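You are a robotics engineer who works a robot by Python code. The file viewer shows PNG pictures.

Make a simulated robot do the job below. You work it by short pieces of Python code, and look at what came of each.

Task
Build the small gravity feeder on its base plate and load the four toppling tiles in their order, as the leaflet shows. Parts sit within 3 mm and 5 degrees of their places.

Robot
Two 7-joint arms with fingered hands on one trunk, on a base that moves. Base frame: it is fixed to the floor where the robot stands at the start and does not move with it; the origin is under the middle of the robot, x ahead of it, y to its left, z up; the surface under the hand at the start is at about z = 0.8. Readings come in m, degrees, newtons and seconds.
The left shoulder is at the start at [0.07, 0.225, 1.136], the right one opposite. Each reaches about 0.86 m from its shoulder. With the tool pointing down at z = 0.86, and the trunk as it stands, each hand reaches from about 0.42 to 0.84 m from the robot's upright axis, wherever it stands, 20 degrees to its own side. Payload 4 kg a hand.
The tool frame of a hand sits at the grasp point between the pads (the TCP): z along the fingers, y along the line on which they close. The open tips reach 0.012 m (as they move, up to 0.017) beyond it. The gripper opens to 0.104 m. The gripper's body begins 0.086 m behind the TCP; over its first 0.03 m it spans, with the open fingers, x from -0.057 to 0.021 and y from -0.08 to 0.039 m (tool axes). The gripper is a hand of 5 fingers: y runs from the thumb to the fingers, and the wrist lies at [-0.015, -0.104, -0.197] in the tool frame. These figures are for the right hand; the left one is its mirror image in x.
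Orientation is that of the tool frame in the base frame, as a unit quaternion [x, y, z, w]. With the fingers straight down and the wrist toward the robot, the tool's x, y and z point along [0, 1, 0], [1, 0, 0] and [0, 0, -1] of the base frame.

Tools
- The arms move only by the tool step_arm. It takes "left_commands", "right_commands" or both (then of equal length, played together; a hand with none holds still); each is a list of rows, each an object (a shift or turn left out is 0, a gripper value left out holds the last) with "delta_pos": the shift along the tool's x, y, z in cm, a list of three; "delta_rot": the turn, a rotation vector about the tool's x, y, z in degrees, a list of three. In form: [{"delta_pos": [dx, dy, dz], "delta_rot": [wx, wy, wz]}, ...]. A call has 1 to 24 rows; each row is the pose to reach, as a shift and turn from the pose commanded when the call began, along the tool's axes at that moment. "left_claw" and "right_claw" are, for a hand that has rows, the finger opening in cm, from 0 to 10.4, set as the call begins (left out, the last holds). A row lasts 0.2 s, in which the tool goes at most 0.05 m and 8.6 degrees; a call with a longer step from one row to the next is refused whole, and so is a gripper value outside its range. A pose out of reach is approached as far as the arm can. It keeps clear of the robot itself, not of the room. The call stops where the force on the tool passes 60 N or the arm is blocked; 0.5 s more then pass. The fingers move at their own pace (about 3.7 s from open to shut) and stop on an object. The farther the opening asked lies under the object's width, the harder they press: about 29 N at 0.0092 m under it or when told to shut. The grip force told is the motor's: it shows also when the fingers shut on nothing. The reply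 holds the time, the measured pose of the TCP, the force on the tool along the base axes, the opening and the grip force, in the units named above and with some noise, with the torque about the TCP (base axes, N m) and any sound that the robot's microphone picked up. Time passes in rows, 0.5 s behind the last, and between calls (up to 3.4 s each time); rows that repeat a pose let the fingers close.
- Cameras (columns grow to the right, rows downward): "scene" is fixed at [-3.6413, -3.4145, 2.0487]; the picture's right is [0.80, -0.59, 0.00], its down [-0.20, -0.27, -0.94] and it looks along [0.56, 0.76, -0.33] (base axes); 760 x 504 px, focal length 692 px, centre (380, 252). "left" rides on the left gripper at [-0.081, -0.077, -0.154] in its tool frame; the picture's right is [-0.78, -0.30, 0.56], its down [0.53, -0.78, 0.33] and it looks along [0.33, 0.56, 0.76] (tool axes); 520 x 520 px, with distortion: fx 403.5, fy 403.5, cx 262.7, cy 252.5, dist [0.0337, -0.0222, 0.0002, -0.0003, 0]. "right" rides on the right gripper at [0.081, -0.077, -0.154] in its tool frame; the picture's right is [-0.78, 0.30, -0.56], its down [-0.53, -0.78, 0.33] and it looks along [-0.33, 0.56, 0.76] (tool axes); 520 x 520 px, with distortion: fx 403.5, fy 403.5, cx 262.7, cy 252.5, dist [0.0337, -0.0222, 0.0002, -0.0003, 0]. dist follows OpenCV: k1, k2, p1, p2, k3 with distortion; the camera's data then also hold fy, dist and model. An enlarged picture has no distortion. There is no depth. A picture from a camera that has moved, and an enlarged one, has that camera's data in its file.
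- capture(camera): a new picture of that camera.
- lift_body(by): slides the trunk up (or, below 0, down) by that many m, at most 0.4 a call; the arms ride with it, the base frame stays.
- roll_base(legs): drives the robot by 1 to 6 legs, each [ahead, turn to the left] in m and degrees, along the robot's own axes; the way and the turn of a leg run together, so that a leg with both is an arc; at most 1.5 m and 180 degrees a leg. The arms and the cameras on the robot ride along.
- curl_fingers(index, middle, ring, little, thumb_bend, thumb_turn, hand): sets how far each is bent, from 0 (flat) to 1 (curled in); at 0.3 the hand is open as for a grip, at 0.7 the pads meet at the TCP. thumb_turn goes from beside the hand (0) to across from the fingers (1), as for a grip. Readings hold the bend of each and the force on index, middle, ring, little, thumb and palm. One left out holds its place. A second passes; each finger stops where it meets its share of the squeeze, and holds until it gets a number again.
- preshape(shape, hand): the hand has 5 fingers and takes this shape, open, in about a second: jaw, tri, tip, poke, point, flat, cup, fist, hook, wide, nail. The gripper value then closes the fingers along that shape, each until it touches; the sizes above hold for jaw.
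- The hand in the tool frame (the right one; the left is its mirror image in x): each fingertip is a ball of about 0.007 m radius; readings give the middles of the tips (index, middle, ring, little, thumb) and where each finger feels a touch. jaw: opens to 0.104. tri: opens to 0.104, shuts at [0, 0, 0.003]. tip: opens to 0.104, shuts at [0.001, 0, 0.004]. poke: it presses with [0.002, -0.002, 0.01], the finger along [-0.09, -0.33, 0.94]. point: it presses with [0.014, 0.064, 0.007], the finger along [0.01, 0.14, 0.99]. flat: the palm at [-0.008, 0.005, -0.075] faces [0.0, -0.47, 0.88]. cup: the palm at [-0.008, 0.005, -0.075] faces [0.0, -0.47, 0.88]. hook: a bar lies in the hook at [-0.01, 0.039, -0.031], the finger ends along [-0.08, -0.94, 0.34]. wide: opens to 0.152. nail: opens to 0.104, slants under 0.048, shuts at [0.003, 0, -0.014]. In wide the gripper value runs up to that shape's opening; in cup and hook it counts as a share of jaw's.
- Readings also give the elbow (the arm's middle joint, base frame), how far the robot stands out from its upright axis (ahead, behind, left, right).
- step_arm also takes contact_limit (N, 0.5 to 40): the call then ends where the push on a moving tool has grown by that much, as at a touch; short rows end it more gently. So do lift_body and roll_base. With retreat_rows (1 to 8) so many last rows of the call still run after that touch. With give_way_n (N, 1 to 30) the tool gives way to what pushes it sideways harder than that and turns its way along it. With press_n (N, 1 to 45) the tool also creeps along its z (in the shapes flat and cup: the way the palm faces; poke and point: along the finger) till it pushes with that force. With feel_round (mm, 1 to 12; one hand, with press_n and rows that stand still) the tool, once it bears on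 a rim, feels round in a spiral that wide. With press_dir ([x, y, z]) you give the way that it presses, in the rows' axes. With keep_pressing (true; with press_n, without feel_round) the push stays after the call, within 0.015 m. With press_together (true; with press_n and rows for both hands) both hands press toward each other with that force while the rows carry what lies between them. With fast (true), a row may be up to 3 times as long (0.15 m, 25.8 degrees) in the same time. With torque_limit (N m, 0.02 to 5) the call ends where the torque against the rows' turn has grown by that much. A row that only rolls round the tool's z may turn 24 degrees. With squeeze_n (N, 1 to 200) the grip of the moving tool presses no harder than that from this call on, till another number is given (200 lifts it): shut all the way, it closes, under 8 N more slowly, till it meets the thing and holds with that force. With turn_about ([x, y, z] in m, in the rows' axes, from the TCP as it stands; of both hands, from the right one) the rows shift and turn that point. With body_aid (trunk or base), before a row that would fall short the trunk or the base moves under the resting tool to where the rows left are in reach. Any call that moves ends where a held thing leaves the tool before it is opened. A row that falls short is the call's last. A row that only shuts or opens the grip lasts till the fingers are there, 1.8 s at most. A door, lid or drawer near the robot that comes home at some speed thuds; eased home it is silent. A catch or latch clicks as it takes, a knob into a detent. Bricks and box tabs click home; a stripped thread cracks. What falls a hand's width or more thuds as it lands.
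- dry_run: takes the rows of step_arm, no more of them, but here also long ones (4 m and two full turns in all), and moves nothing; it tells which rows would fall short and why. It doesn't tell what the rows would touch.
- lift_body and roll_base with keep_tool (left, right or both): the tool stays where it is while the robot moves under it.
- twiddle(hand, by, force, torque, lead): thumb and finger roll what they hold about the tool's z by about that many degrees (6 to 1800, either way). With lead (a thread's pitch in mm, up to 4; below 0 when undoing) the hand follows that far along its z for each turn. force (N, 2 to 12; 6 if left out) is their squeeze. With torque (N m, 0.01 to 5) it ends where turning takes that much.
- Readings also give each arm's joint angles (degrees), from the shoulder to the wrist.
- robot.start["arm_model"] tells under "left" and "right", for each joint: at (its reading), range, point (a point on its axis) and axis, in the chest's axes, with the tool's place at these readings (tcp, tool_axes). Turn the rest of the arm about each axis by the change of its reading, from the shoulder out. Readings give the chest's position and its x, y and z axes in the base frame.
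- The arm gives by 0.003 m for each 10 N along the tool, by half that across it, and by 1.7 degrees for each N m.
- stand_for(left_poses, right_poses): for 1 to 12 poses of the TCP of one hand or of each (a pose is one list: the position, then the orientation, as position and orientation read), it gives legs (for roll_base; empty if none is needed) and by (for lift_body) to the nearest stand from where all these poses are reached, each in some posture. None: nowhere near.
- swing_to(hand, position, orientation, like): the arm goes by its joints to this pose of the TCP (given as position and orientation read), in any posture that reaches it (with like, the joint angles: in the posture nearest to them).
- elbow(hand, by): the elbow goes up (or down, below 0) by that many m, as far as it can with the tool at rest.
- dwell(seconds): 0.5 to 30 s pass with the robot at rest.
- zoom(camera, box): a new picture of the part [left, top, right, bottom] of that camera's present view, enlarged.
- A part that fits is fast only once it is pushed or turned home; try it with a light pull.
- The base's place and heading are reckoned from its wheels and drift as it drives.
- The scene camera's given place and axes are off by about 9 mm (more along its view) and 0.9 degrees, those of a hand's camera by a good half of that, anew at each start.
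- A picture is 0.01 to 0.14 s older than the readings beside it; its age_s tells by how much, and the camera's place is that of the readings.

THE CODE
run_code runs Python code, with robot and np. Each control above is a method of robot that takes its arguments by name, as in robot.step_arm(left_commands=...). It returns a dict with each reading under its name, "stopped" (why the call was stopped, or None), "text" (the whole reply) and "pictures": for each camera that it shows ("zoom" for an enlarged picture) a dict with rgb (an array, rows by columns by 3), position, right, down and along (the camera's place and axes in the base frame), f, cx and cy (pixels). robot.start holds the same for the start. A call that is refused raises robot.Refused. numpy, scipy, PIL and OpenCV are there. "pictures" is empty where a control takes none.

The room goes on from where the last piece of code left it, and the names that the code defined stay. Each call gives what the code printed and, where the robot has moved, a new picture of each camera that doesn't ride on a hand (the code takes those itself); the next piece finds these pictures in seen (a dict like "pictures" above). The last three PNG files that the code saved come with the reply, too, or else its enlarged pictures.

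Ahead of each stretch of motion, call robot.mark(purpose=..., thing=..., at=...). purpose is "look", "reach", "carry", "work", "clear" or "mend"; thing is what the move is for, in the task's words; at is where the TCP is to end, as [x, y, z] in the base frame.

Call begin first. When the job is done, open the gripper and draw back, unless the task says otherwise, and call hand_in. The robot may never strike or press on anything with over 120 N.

Request:
begin()

```text
The code runs in /workdir/runs/start0.
t: 0.0
left_position: [0.5833, 0.1791, 1.1183]
left_orientation: [0.707, 0.707, 0.0, 0.001]
left_force: [0.4, 0.0, -0.8]
left_wrist_torque: [0.0, 0.0, 0.05]
left_width: 0.1037
left_grip_force: 0.0
left_shape: jaw
left_bend: [0.3, 0.3, 0.3, 0.3, 0.3, 0.97]
left_finger forces: [0.0, 0.1, 0.0, 0.0, 0.0, 0.1]
left_fingertips: [[-0.0057, 0.0583, 0.0028], [0.0113, 0.0581, 0.0034], [0.0277, 0.0601, 0.0004], [0.0432, 0.057, -0.0193], [0.0001, -0.0595, 0.0018]]
left_joint angles: [76.3, 26.7, -34.5, 98.6, 45.4, -115.2, 38.8]
left_elbow: [0.3663, 0.3607, 1.0806]
right_position: [0.4575, -0.3103, 1.1096]
right_orientation: [0.707, 0.707, 0.0, 0.0]
right_force: [-0.2, -0.6, 0.6]
right_wrist_torque: [0.05, 0.0, -0.01]
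right_width: 0.1038
right_grip_force: 0.0
right_shape: jaw
right_bend: [0.3, 0.3, 0.3, 0.3, 0.3, 0.97]
right_finger forces: [0.0, 0.0, 0.1, 0.0, 0.1, 0.0]
right_fingertips: [[0.0054, 0.0579, 0.0029], [-0.0102, 0.0593, 0.0038], [-0.0279, 0.0588, -0.0003], [-0.0427, 0.0567, -0.0194], [0.0005, -0.0594, 0.0021]]
right_joint angles: [-2.5, 122.3, 20.1, 122.1, 100.3, -57.6, 45.8]
right_elbow: [0.0959, -0.498, 1.3171]
trunk travel left (down, up): [-0.631, 0.309]
robot x, y, heading: [0.0019, 0.0029, -0.0]
stands out: [0.66, 0.27, 0.441, 0.582]
chest position: [-0.0004, 0.0001, 1.1367]
chest axes: [[1.0, 0.0, -0.0002], [0.0, 1.0, 0.0001], [0.0002, -0.0001, 1.0]]
at 0 s; pictures: scene
```

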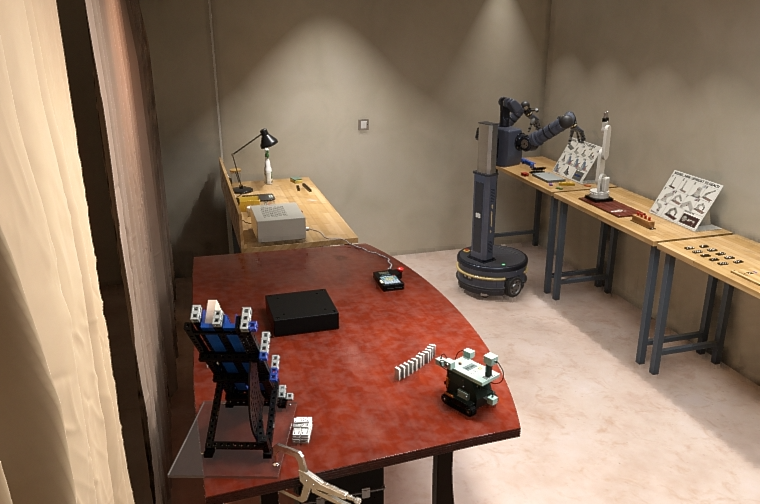

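```python
from PIL import Image
def save(p,name):
    Image.fromarray(p['rgb']).save(name)
r=robot.zoom(camera='scene',box=[490,110,640,210])
save(r['pictures']['zoom'],'z.png')
for c in ['left','right']:
    r=robot.capture(camera=c)
    save(r['pictures'][c],c+'.png')
    print({k:v for k,v in r['pictures'][c].items() if k!='rgb'})
print(robot.start.keys())
print(robot.start['arm_model'])
```

```text
{'position': array([0.5067, 0.0984, 1.2737]), 'right': array([-0.296 , -0.7766, -0.5562]), 'down': array([-0.7776,  0.534 , -0.3317]), 'along': array([ 0.5546,  0.3343, -0.762 ]), 'f': 403.5, 'cx': 262.7, 'cy': 252.5, 'fy': 403.5, 'dist': array([ 0.0337, -0.0222,  0.0002, -0.0003,  0.    ]), 'model': 'radial', 'age_s': 0.037}
{'position': array([ 0.382 , -0.2283,  1.2621]), 'right': array([ 0.2955, -0.7755,  0.5581]), 'down': array([-0.7768, -0.535 , -0.3322]), 'along': array([ 0.5561, -0.3354, -0.7604]), 'f': 403.5, 'cx': 262.7, 'cy': 252.5, 'fy': 403.5, 'dist': array([ 0.0337, -0.0222,  0.0002, -0.0003,  0.    ]), 'model': 'radial', 'age_s': 0.033}
dict_keys(['stopped', 'text', 't', 'left_position', 'left_orientation', 'left_force', 'left_wrist_torque', 'left_width', 'left_grip_force', 'left_shape', 'left_bend', 'left_finger forces', 'left_fingertips', 'left_joint angles', 'left_elbow', 'right_position', 'right_orientation', 'right_force', 'right_wrist_torque', 'right_width', 'right_grip_force', 'right_shape', 'right_bend', 'right_finger forces', 'right_fingertips', 'right_joint angles', 'right_elbow', 'trunk travel left (down, up)', 'robot x, y, heading', 'stands out', 'chest position', 'chest axes', 'pictures', 'arm_model'])
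{'left': {'at': [76.26, 26.68, -34.45, 98.62, 45.42, -115.17, 38.81], 'range': [[-66.0, 170.0], [-23.0, 147.0], [-147.0, 147.0], [2.0, 144.0], [-164.0, 164.0], [-115.0, 115.0], [-172.0, 172.0]], 'point': [[0.0698, 0.1551, 0.0001], [0.0698, 0.2251, 0.0001], [0.1557, 0.2695, -0.0209], [0.3651, 0.3631, -0.0551], [0.4141, 0.3143, 0.0187], [0.4789, 0.1947, 0.1798], [0.512, 0.1947, 0.1359]], 'axis': [[0.0, -1.0, 0.0001], [0.2374, 0.0001, 0.9714], [-0.868, -0.449, 0.2122], [0.2254, -0.7368, -0.6374], [-0.3074, 0.567, -0.7642], [-0.5003, -0.7794, -0.3771], [-0.6019, 0.0, 0.7986]], 'slides': [False, False, False, False, False, False, False], 'tcp': [0.5833, 0.1797, -0.0175], 'tool_axes': [[-0.0002, 1.0, -0.0001], [1.0, 0.0002, 0.0], [0.0, -0.0001, -1.0]]}, 'right': {'at': [-2.54, 122.31, 20.13, 122.13, 100.28, -57.63, 45.76], 'range': [[-66.0, 170.0], [-23.0, 147.0], [-147.0, 147.0], [2.0, 144.0], [-164.0, 164.0], [-115.0, 115.0], [-172.0, 172.0]], 'point': [[0.0698, -0.1549, 0.0001], [0.0698, -0.2249, 0.0001], [0.0721, -0.3086, 0.053], [0.0966, -0.5001, 0.1813], [0.1857, -0.4524, 0.1858], [0.3528, -0.3249, 0.1704], [0.3859, -0.3249, 0.1265]], 'axis': [[0.0, -1.0, 0.0001], [-0.999, 0.0, 0.0441], [0.0236, -0.8451, 0.534], [-0.3089, 0.5019, 0.8079], [0.7927, 0.6053, -0.073], [0.5723, -0.6975, 0.4312], [0.6018, 0.0, -0.7986]], 'slides': [False, False, False, False, False, False, False], 'tcp': [0.4573, -0.3099, -0.0269], 'tool_axes': [[-0.0002, 1.0, -0.0001], [1.0, 0.0002, 0.0], [0.0, -0.0001, -1.0]]}}
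at 0 s; pictures: z.png, left.png, right.png
```

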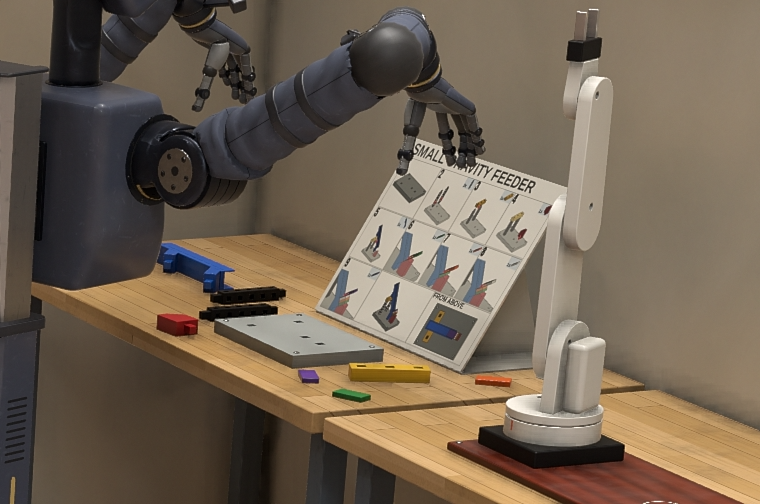

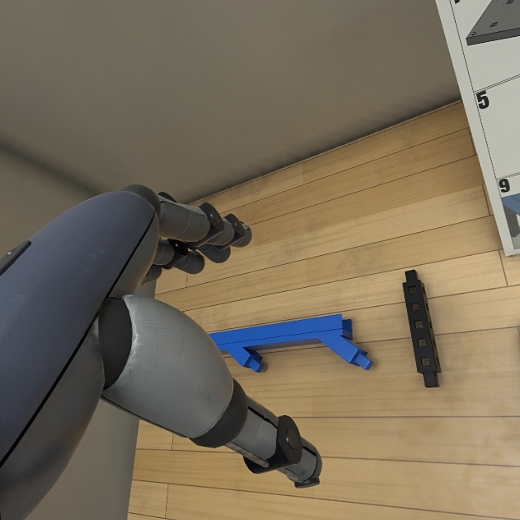

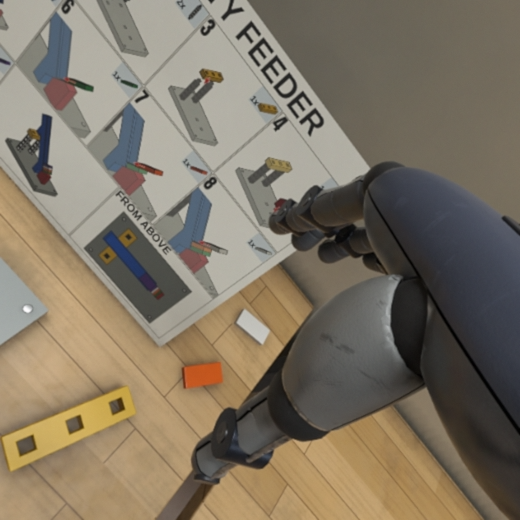

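```python
r=robot.zoom(camera='scene',box=[548,134,608,188])
save(r['pictures']['zoom'],'z1.png');print(r['pictures']['zoom']['rgb'].shape)
r=robot.zoom(camera='scene',box=[515,152,600,198])
save(r['pictures']['zoom'],'z2.png')
print({k:v for k,v in r['pictures']['zoom'].items() if k!='rgb'})
r=robot.zoom(camera='right',box=[0,0,340,340])
save(r['pictures']['zoom'],'z3.png')
print({k:v for k,v in r['pictures']['zoom'].items() if k!='rgb'})
```

```text
(504, 760, 3)
{'position': array([-3.6413, -3.4145,  2.0487]), 'right': array([ 0.8043, -0.5942,  0.    ]), 'down': array([-0.1985, -0.2687, -0.9426]), 'along': array([ 0.5601,  0.7581, -0.334 ]), 'f': 6190.6, 'cx': -1207.1, 'cy': 940.5, 'age_s': 0.043}
{'position': array([ 0.382 , -0.2283,  1.2621]), 'right': array([ 0.2955, -0.7755,  0.5581]), 'down': array([-0.7768, -0.535 , -0.3322]), 'along': array([ 0.5561, -0.3354, -0.7604]), 'f': 622.1, 'cx': 400.7, 'cy': 385.4, 'age_s': 0.033}
at 0 s; pictures: z1.png, z2.png, z3.png
```

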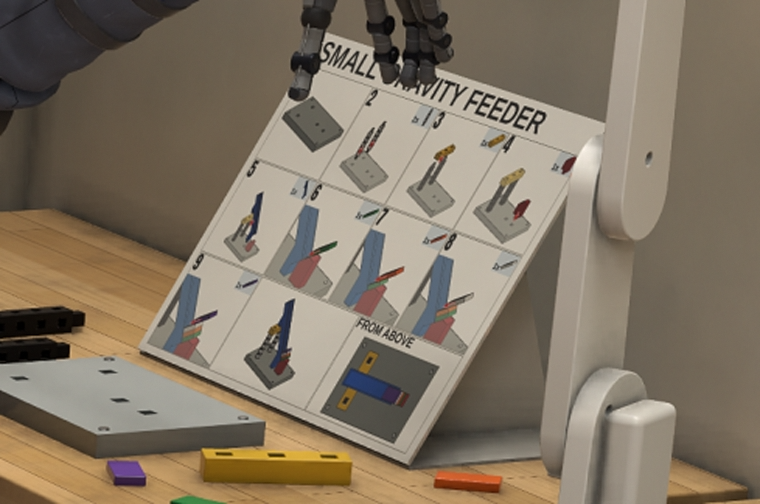

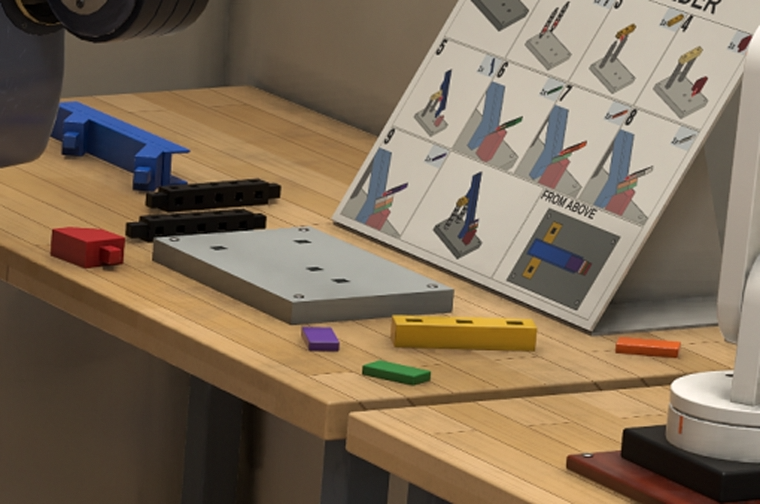

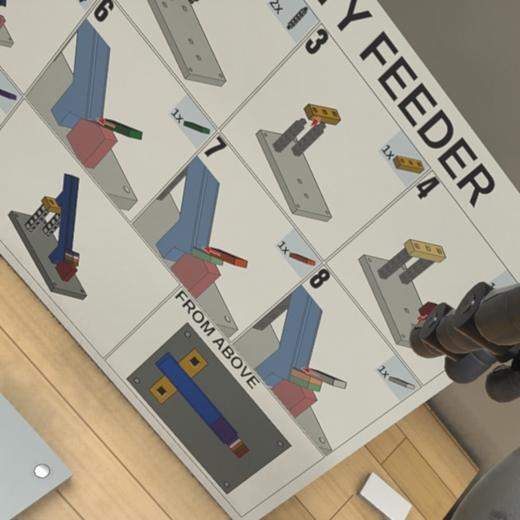

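```python
import cv2
def zoom(cam,box,name=None):
    r=robot.zoom(camera=cam,box=[float(b) for b in box]); p=r['pictures']['zoom']
    if name: save(p,name)
    return p
p1=zoom('scene',[563,136,597,158],'z1.png')
p2=zoom('scene',[553,151,587,174],'z2.png')
p3=zoom('scene',[549,163,583,186],'z3.png')
```

```text
at 0 s; pictures: z1.png, z2.png, z3.png
```

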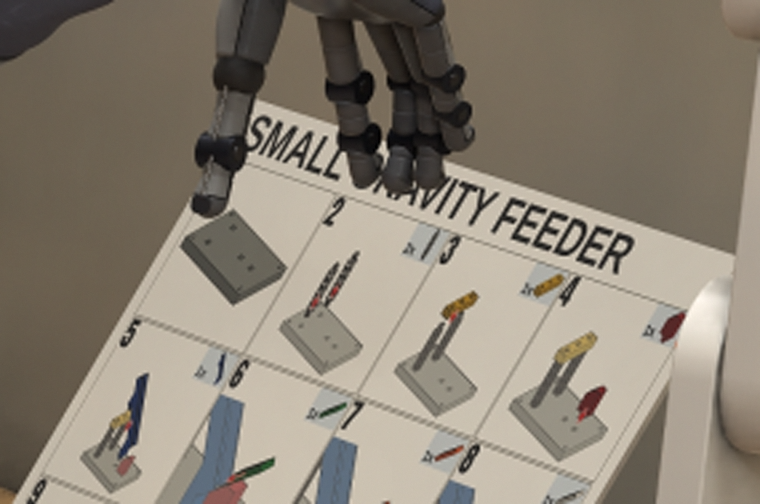

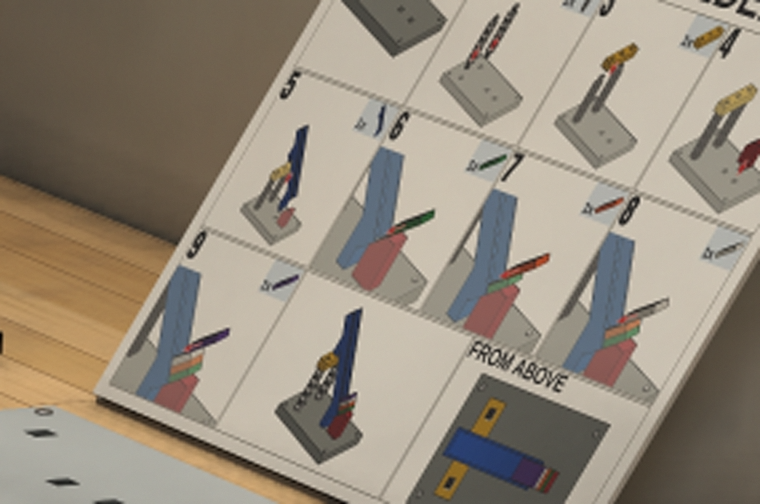

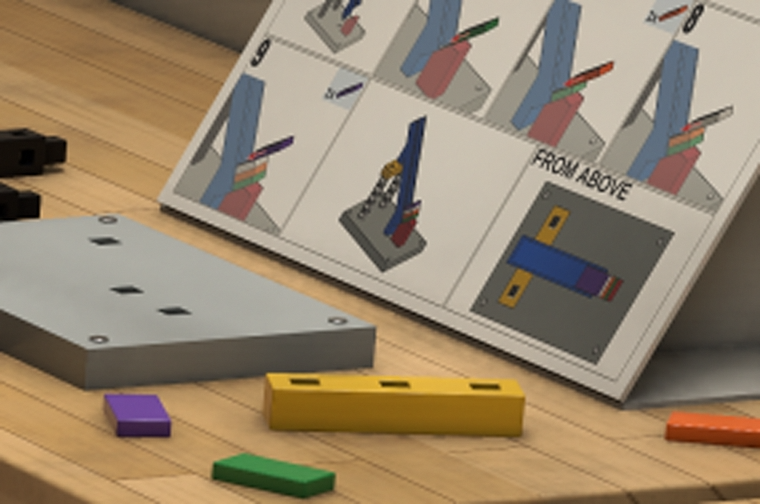

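```python
def rotsave(p,ang,name,sc=2):
    im=Image.fromarray(p['rgb']); im=im.resize((im.width*sc,im.height*sc),Image.LANCZOS).rotate(ang,resample=Image.BICUBIC); im.save(name)
pa=zoom('right',[0,5,130,135]); rotsave(pa,40,'z1.png')
pb=zoom('right',[0,100,100,200]); rotsave(pb,40,'z2.png')
pc=zoom('right',[145,175,265,295]); rotsave(pc,40,'z3.png')
```

```text
at 0 s; pictures: z1.png, z2.png, z3.png
```

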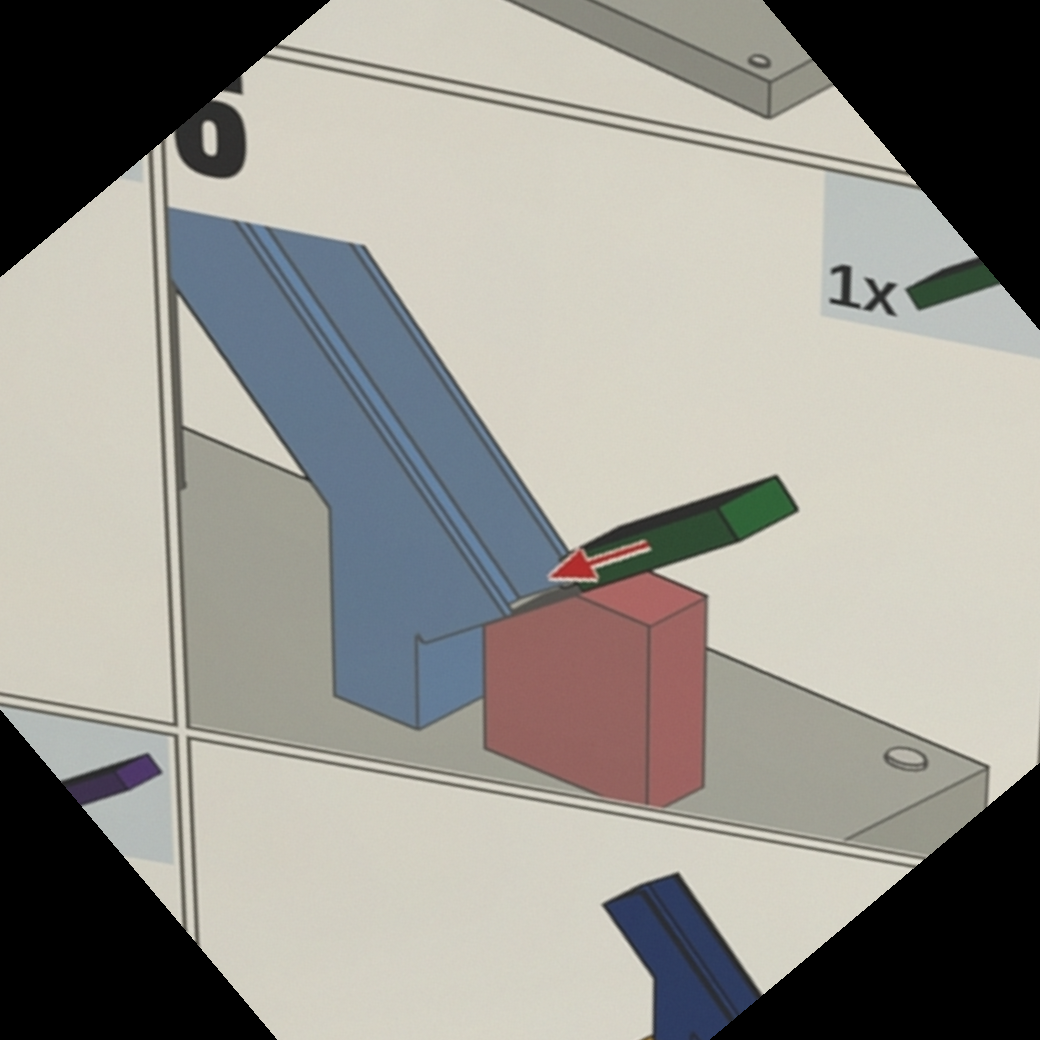

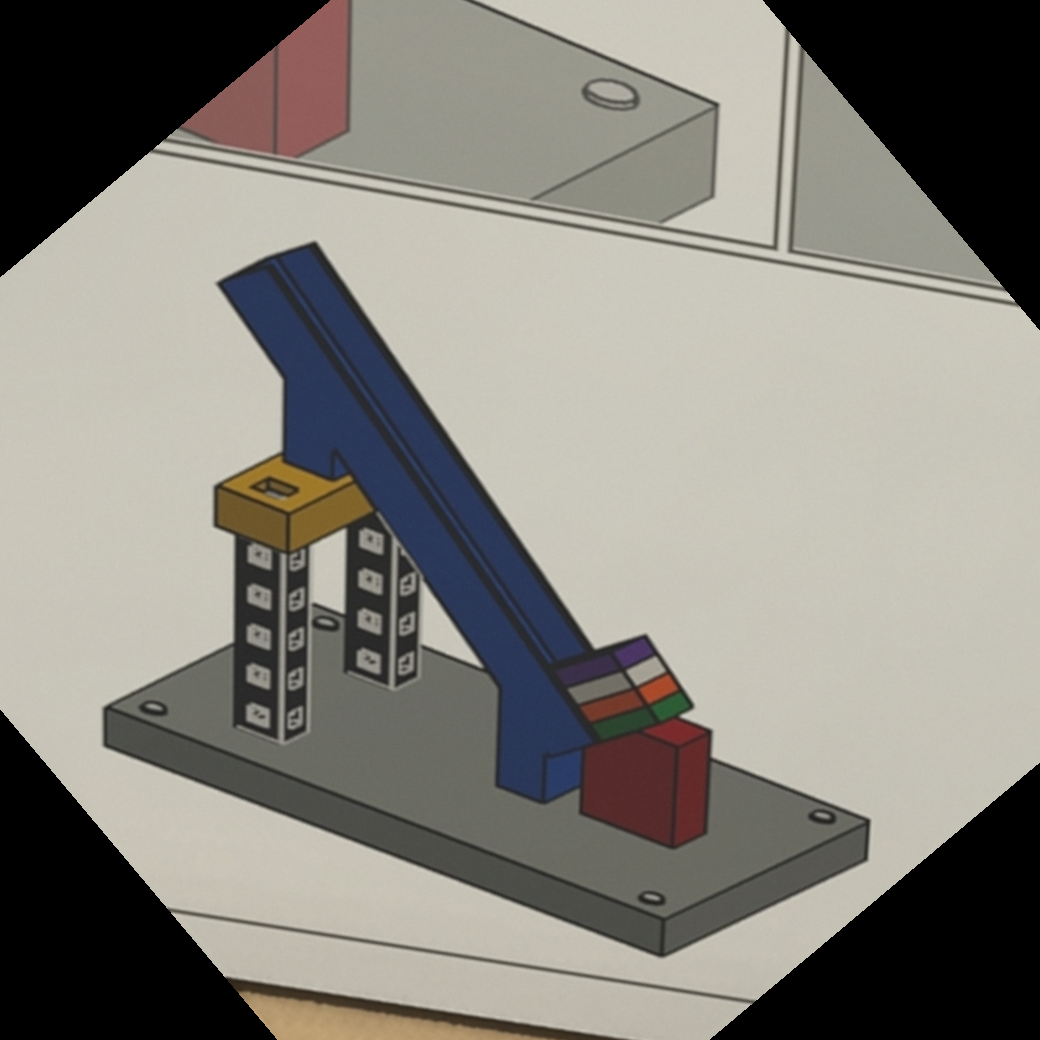

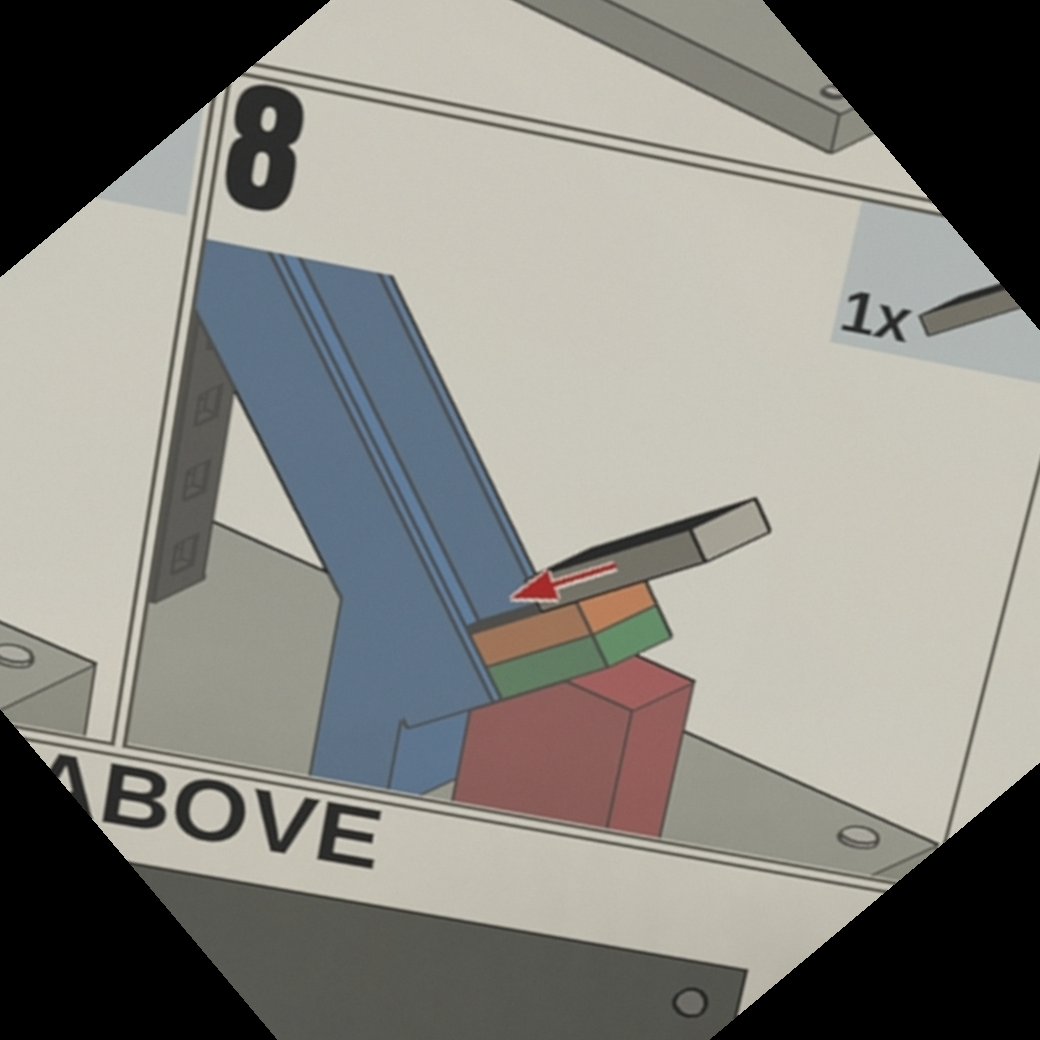

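```python
pa=zoom('right',[150,45,260,155]); rotsave(pa,40,'z1.png')
pb=zoom('right',[220,135,330,245]); rotsave(pb,40,'z2.png')
pc=zoom('right',[72,200,202,330]); rotsave(pc,40,'z3.png')
```

```text
at 0 s; pictures: z1.png, z2.png, z3.png
```

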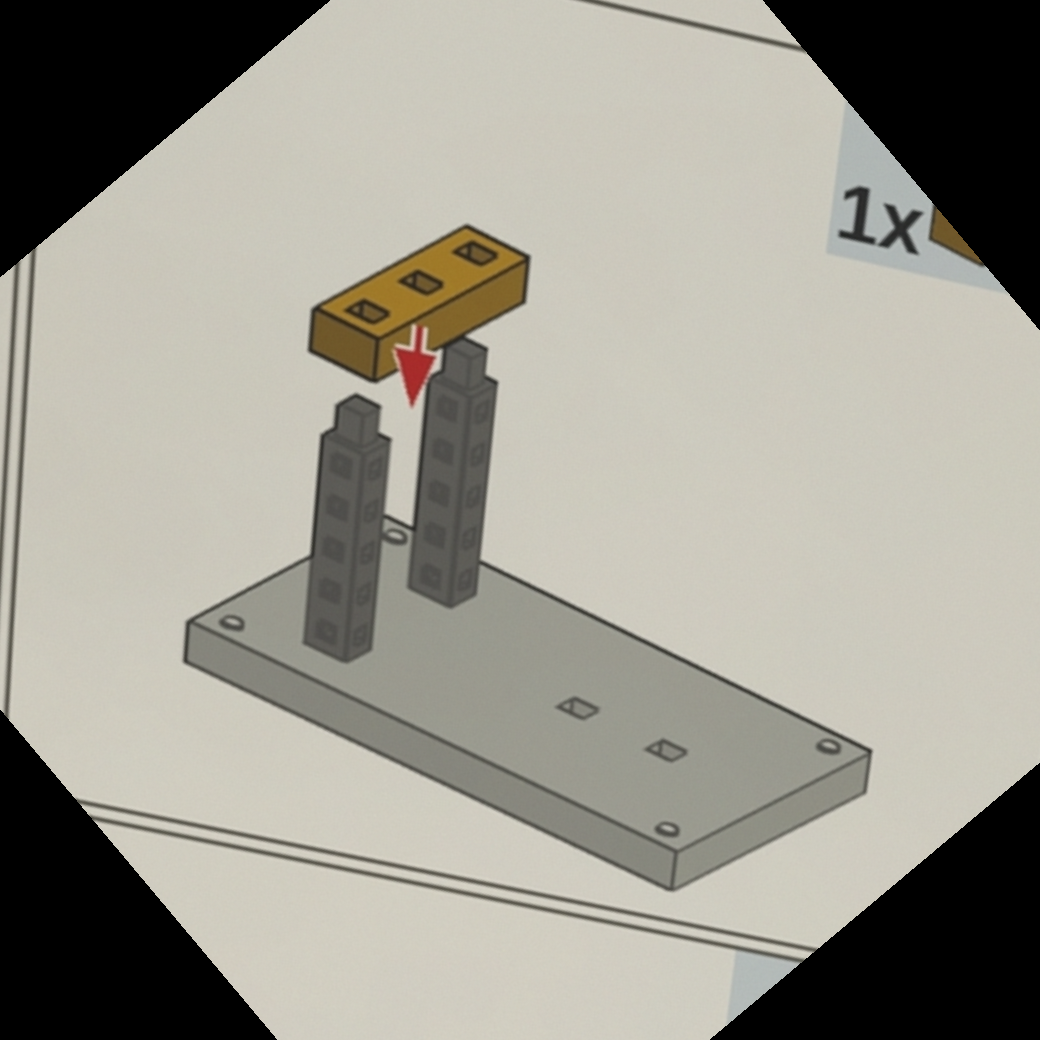

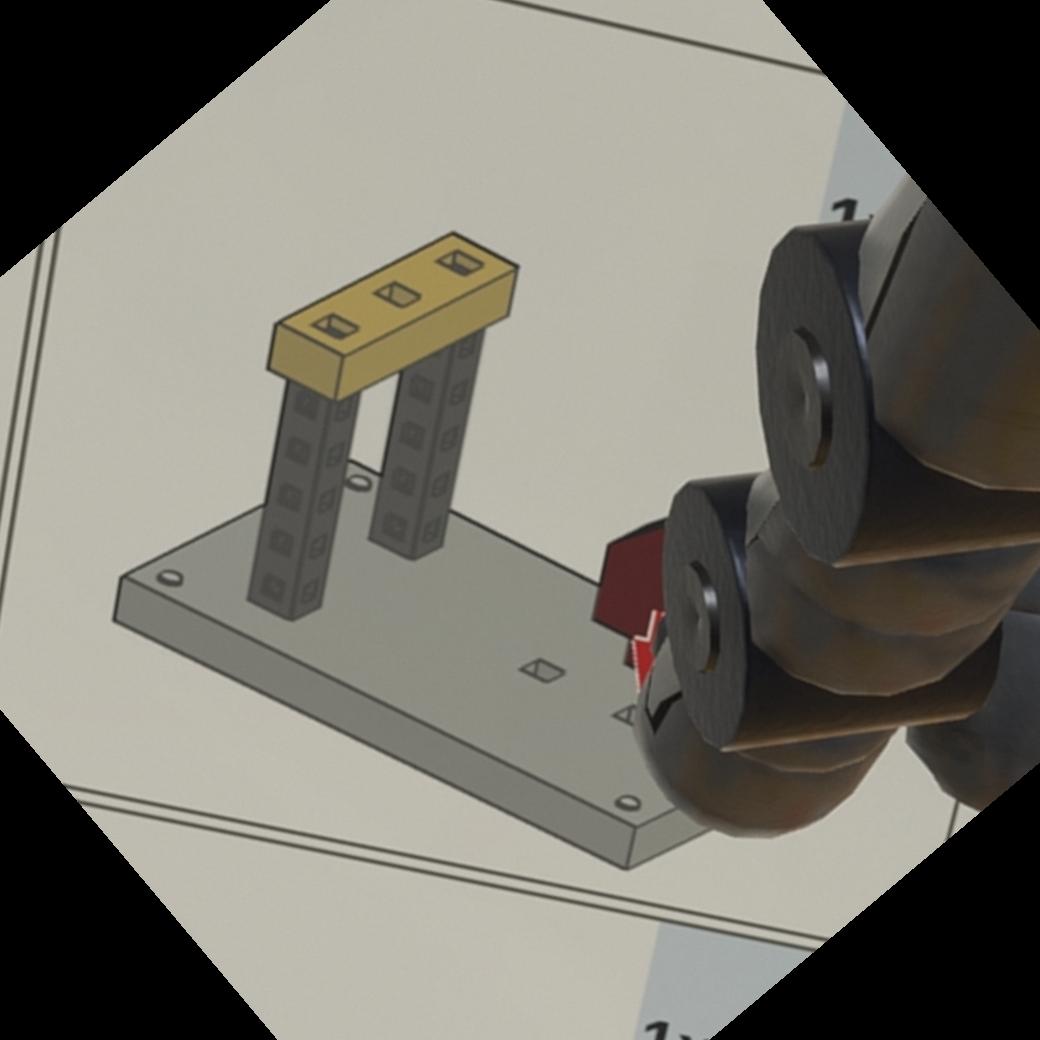

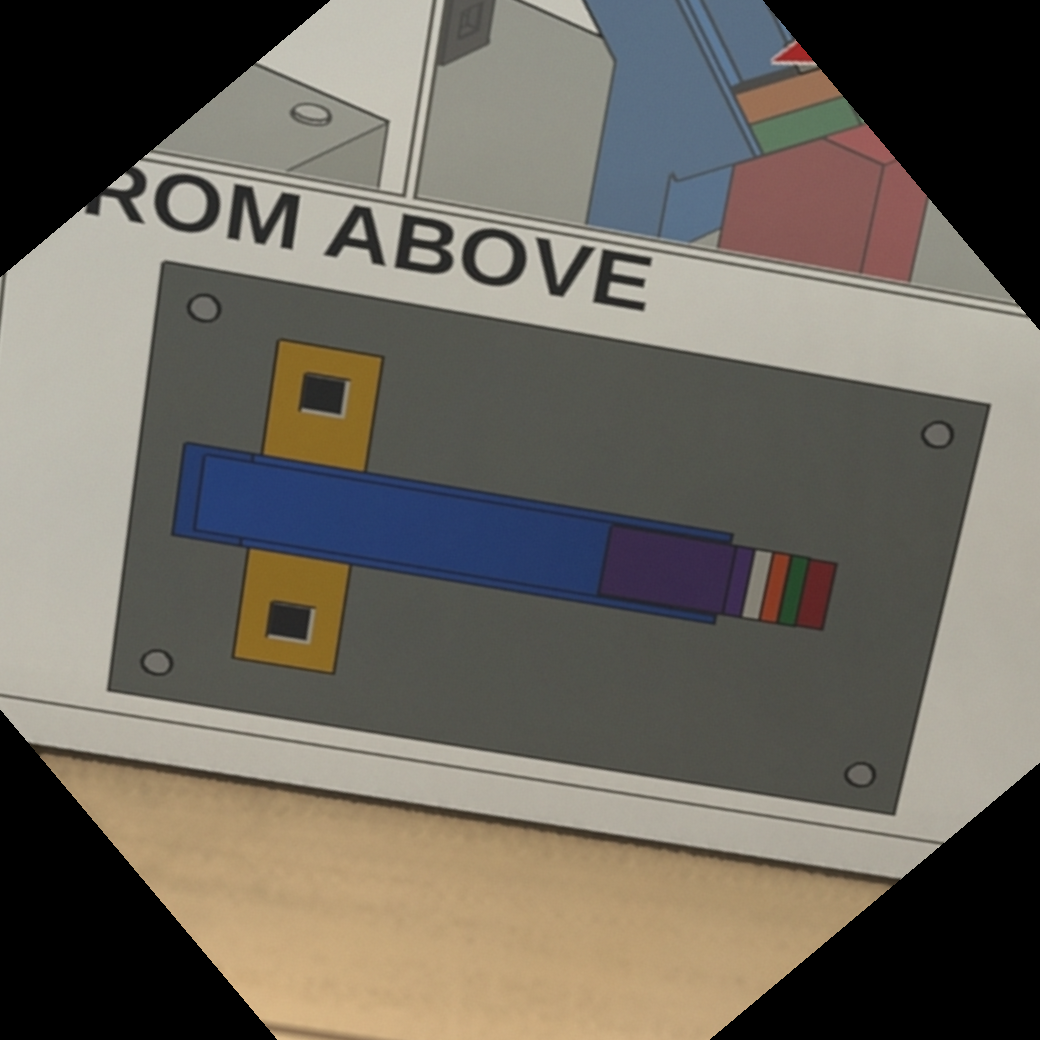

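```python
L1=zoom('left',[200,260,390,450]); rotsave(L1,0,'z1.png')
L2=zoom('left',[355,260,490,395]); rotsave(L2,0,'z2.png')
R1=zoom('right',[0,240,280,520]); rotsave(R1,0,'z3.png')
```

```text
at 0 s; pictures: z1.png, z2.png, z3.png
```

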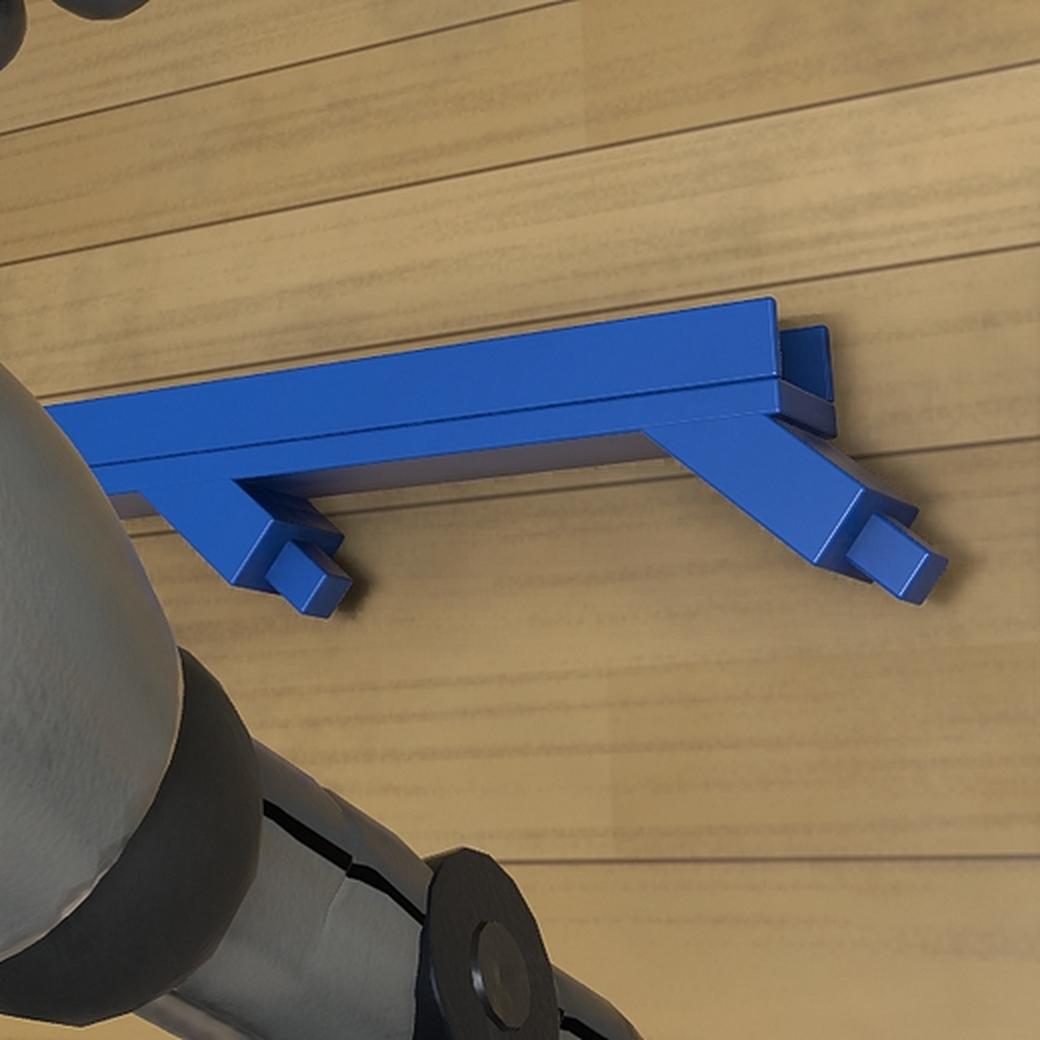

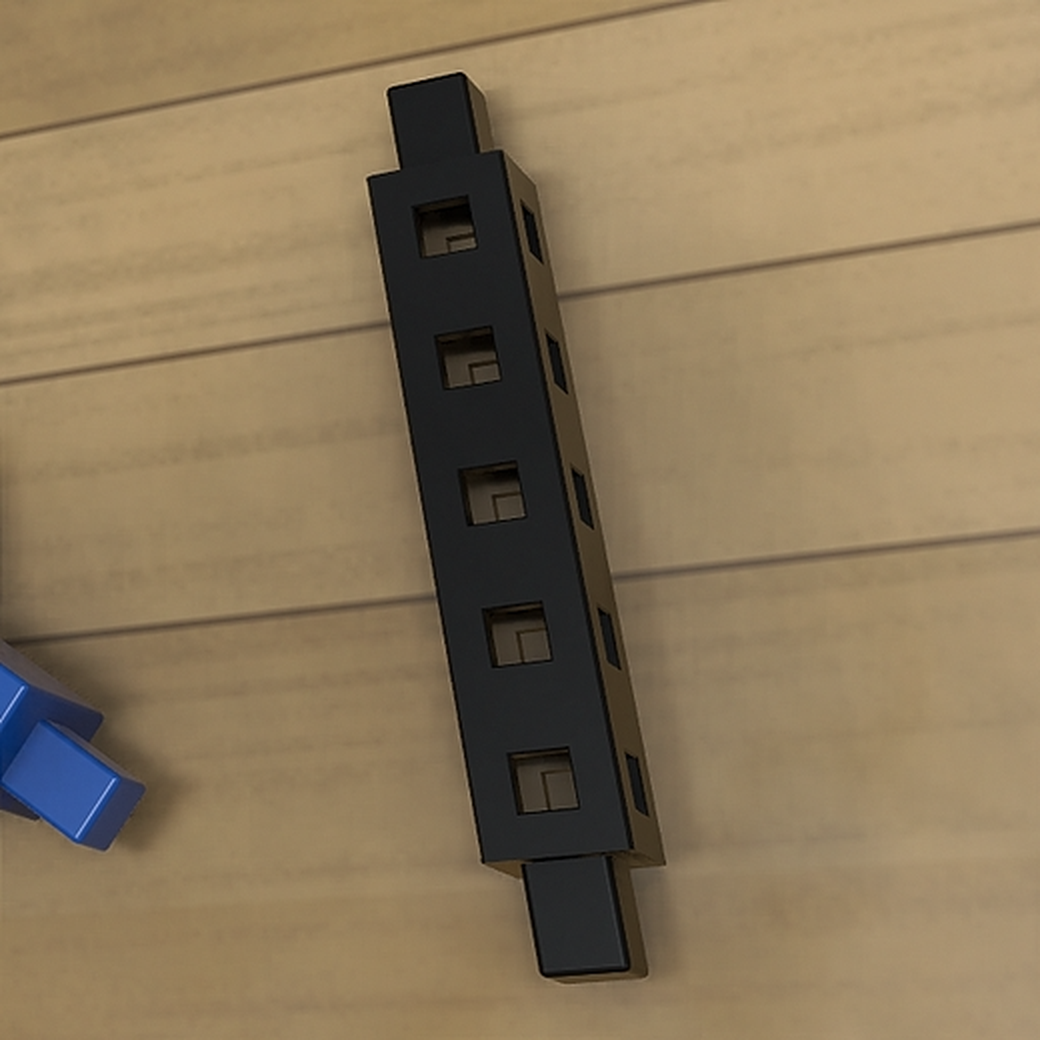

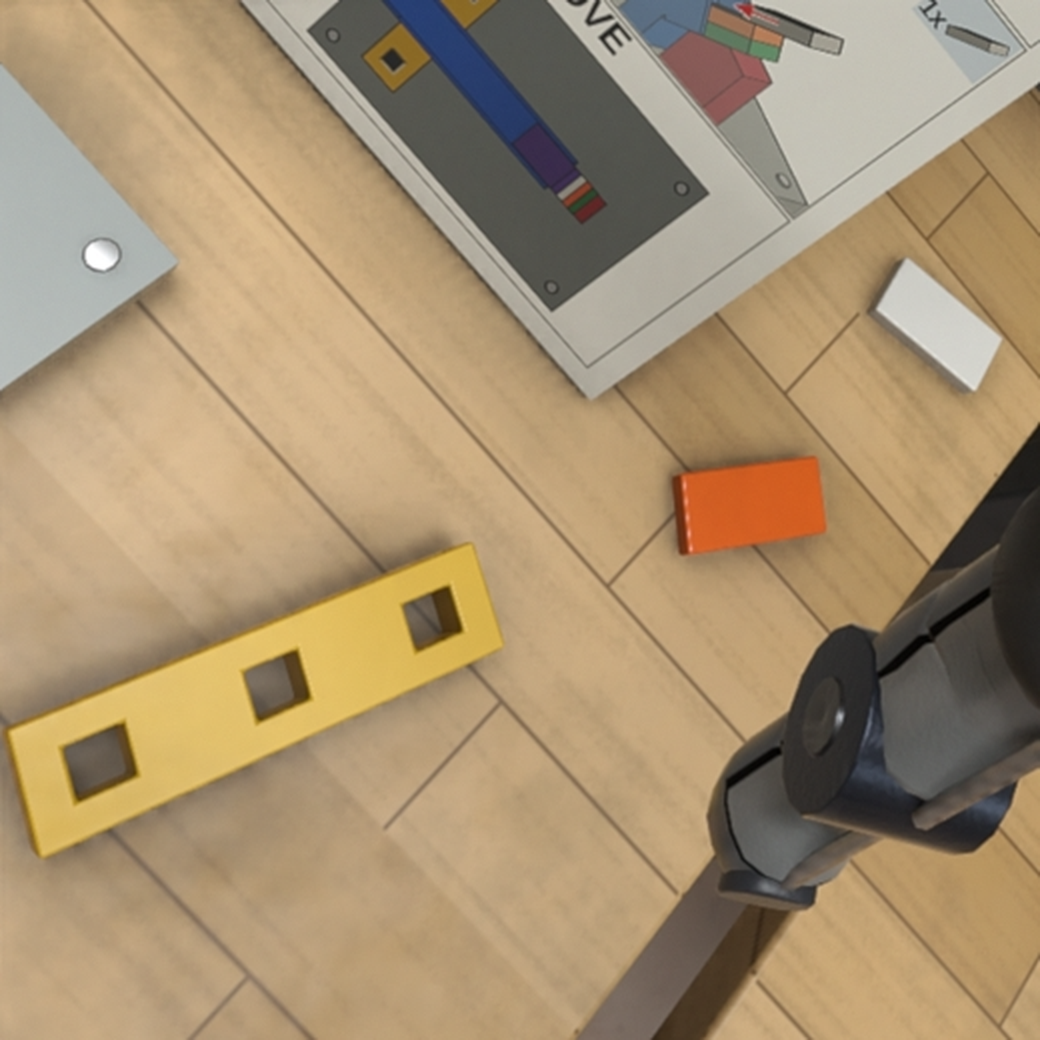

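```python
from scipy.spatial.transform import Rotation as Rot, Slerp
from scipy.optimize import least_squares
from PIL import ImageDraw
np.set_printoptions(precision=4,suppress=True,linewidth=160)
def camR(p):
    M=np.array([p['right'],p['down'],p['along']]).T
    U,S,Vt=np.linalg.svd(M); return U@Vt
def proj(p,X):
    X=np.atleast_2d(X); c=(X-p['position'])@camR(p)
    x=c[:,0]/c[:,2]; y=c[:,1]/c[:,2]
    if 'dist' in p and p['dist'] is not None:
        k1,k2,p1,p2,k3=p['dist']; r2=x*x+y*y; r2=np.minimum(r2,1.5); f=1+k1*r2+k2*r2**2
        x,y=x*f+2*p1*x*y+p2*(r2+2*x*x), y*f+p1*(r2+2*y*y)+2*p2*x*y
    return np.stack([p['f']*x+p['cx'],p.get('fy',p['f'])*y+p['cy']],1)
def ray(p,u,v):
    x=(u-p['cx'])/p['f']; y=(v-p['cy'])/p.get('fy',p['f'])
    if 'dist' in p and p['dist'] is not None:
        q=cv2.undistortPoints(np.array([[[x,y]]],float),np.eye(3),np.array(p['dist']))[0,0]; x,y=q
    d=camR(p)@np.array([x,y,1.]); return d/np.linalg.norm(d)
def onz(p,u,v,z):
    d=ray(p,u,v); o=np.array(p['position']); return o+d*(z-o[2])/d[2]
def ortho(p,z,xr,yr,res=0.001,name=None,grid=0.05):
    xs=np.arange(xr[1],xr[0],-res); ys=np.arange(yr[1],yr[0],-res)
    Y,X=np.meshgrid(ys,xs); P=np.stack([X.ravel(),Y.ravel(),np.full(X.size,z)],1)
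    uv=proj(p,P).reshape(X.shape+(2,)).astype(np.float32)
    im=cv2.remap(p['rgb'],uv[...,0]-0.5,uv[...,1]-0.5,cv2.INTER_CUBIC)
    I=Image.fromarray(im); d=ImageDraw.Draw(I)
    if grid:
        for gx in np.arange(np.ceil(xr[0]/grid)*grid,xr[1],grid):
            for gy in np.arange(np.ceil(yr[0]/grid)*grid,yr[1],grid):
                u=(yr[1]-gy)/res; v=(xr[1]-gx)/res
                d.line([u-3,v,u+3,v],fill=(0,255,255)); d.line([u,v-3,u,v+3],fill=(0,255,255))
            d.text((2,(xr[1]-gx)/res),'%.2f'%gx,fill=(255,255,255))
        for gy in np.arange(np.ceil(yr[0]/grid)*grid,yr[1],grid): d.text(((yr[1]-gy)/res,2),'%.2f'%gy,fill=(255,255,255))
    if name: I.save(name)
    return I
L0=robot.capture(camera='left')['pictures']['left']; R0=robot.capture(camera='right')['pictures']['right']
S0=zoom('scene',[505,140,615,213])
ortho(L0,0.8,(0.3,1.05),(-0.65,0.6),name='z1.png');ortho(R0,0.8,(0.3,1.05),(-0.65,0.6),name='z2.png');ortho(S0,0.8,(0.2,1.15),(-0.75,0.7),name='z3.png')
```

```text
at 0 s; pictures: z1.png, z2.png, z3.png
```

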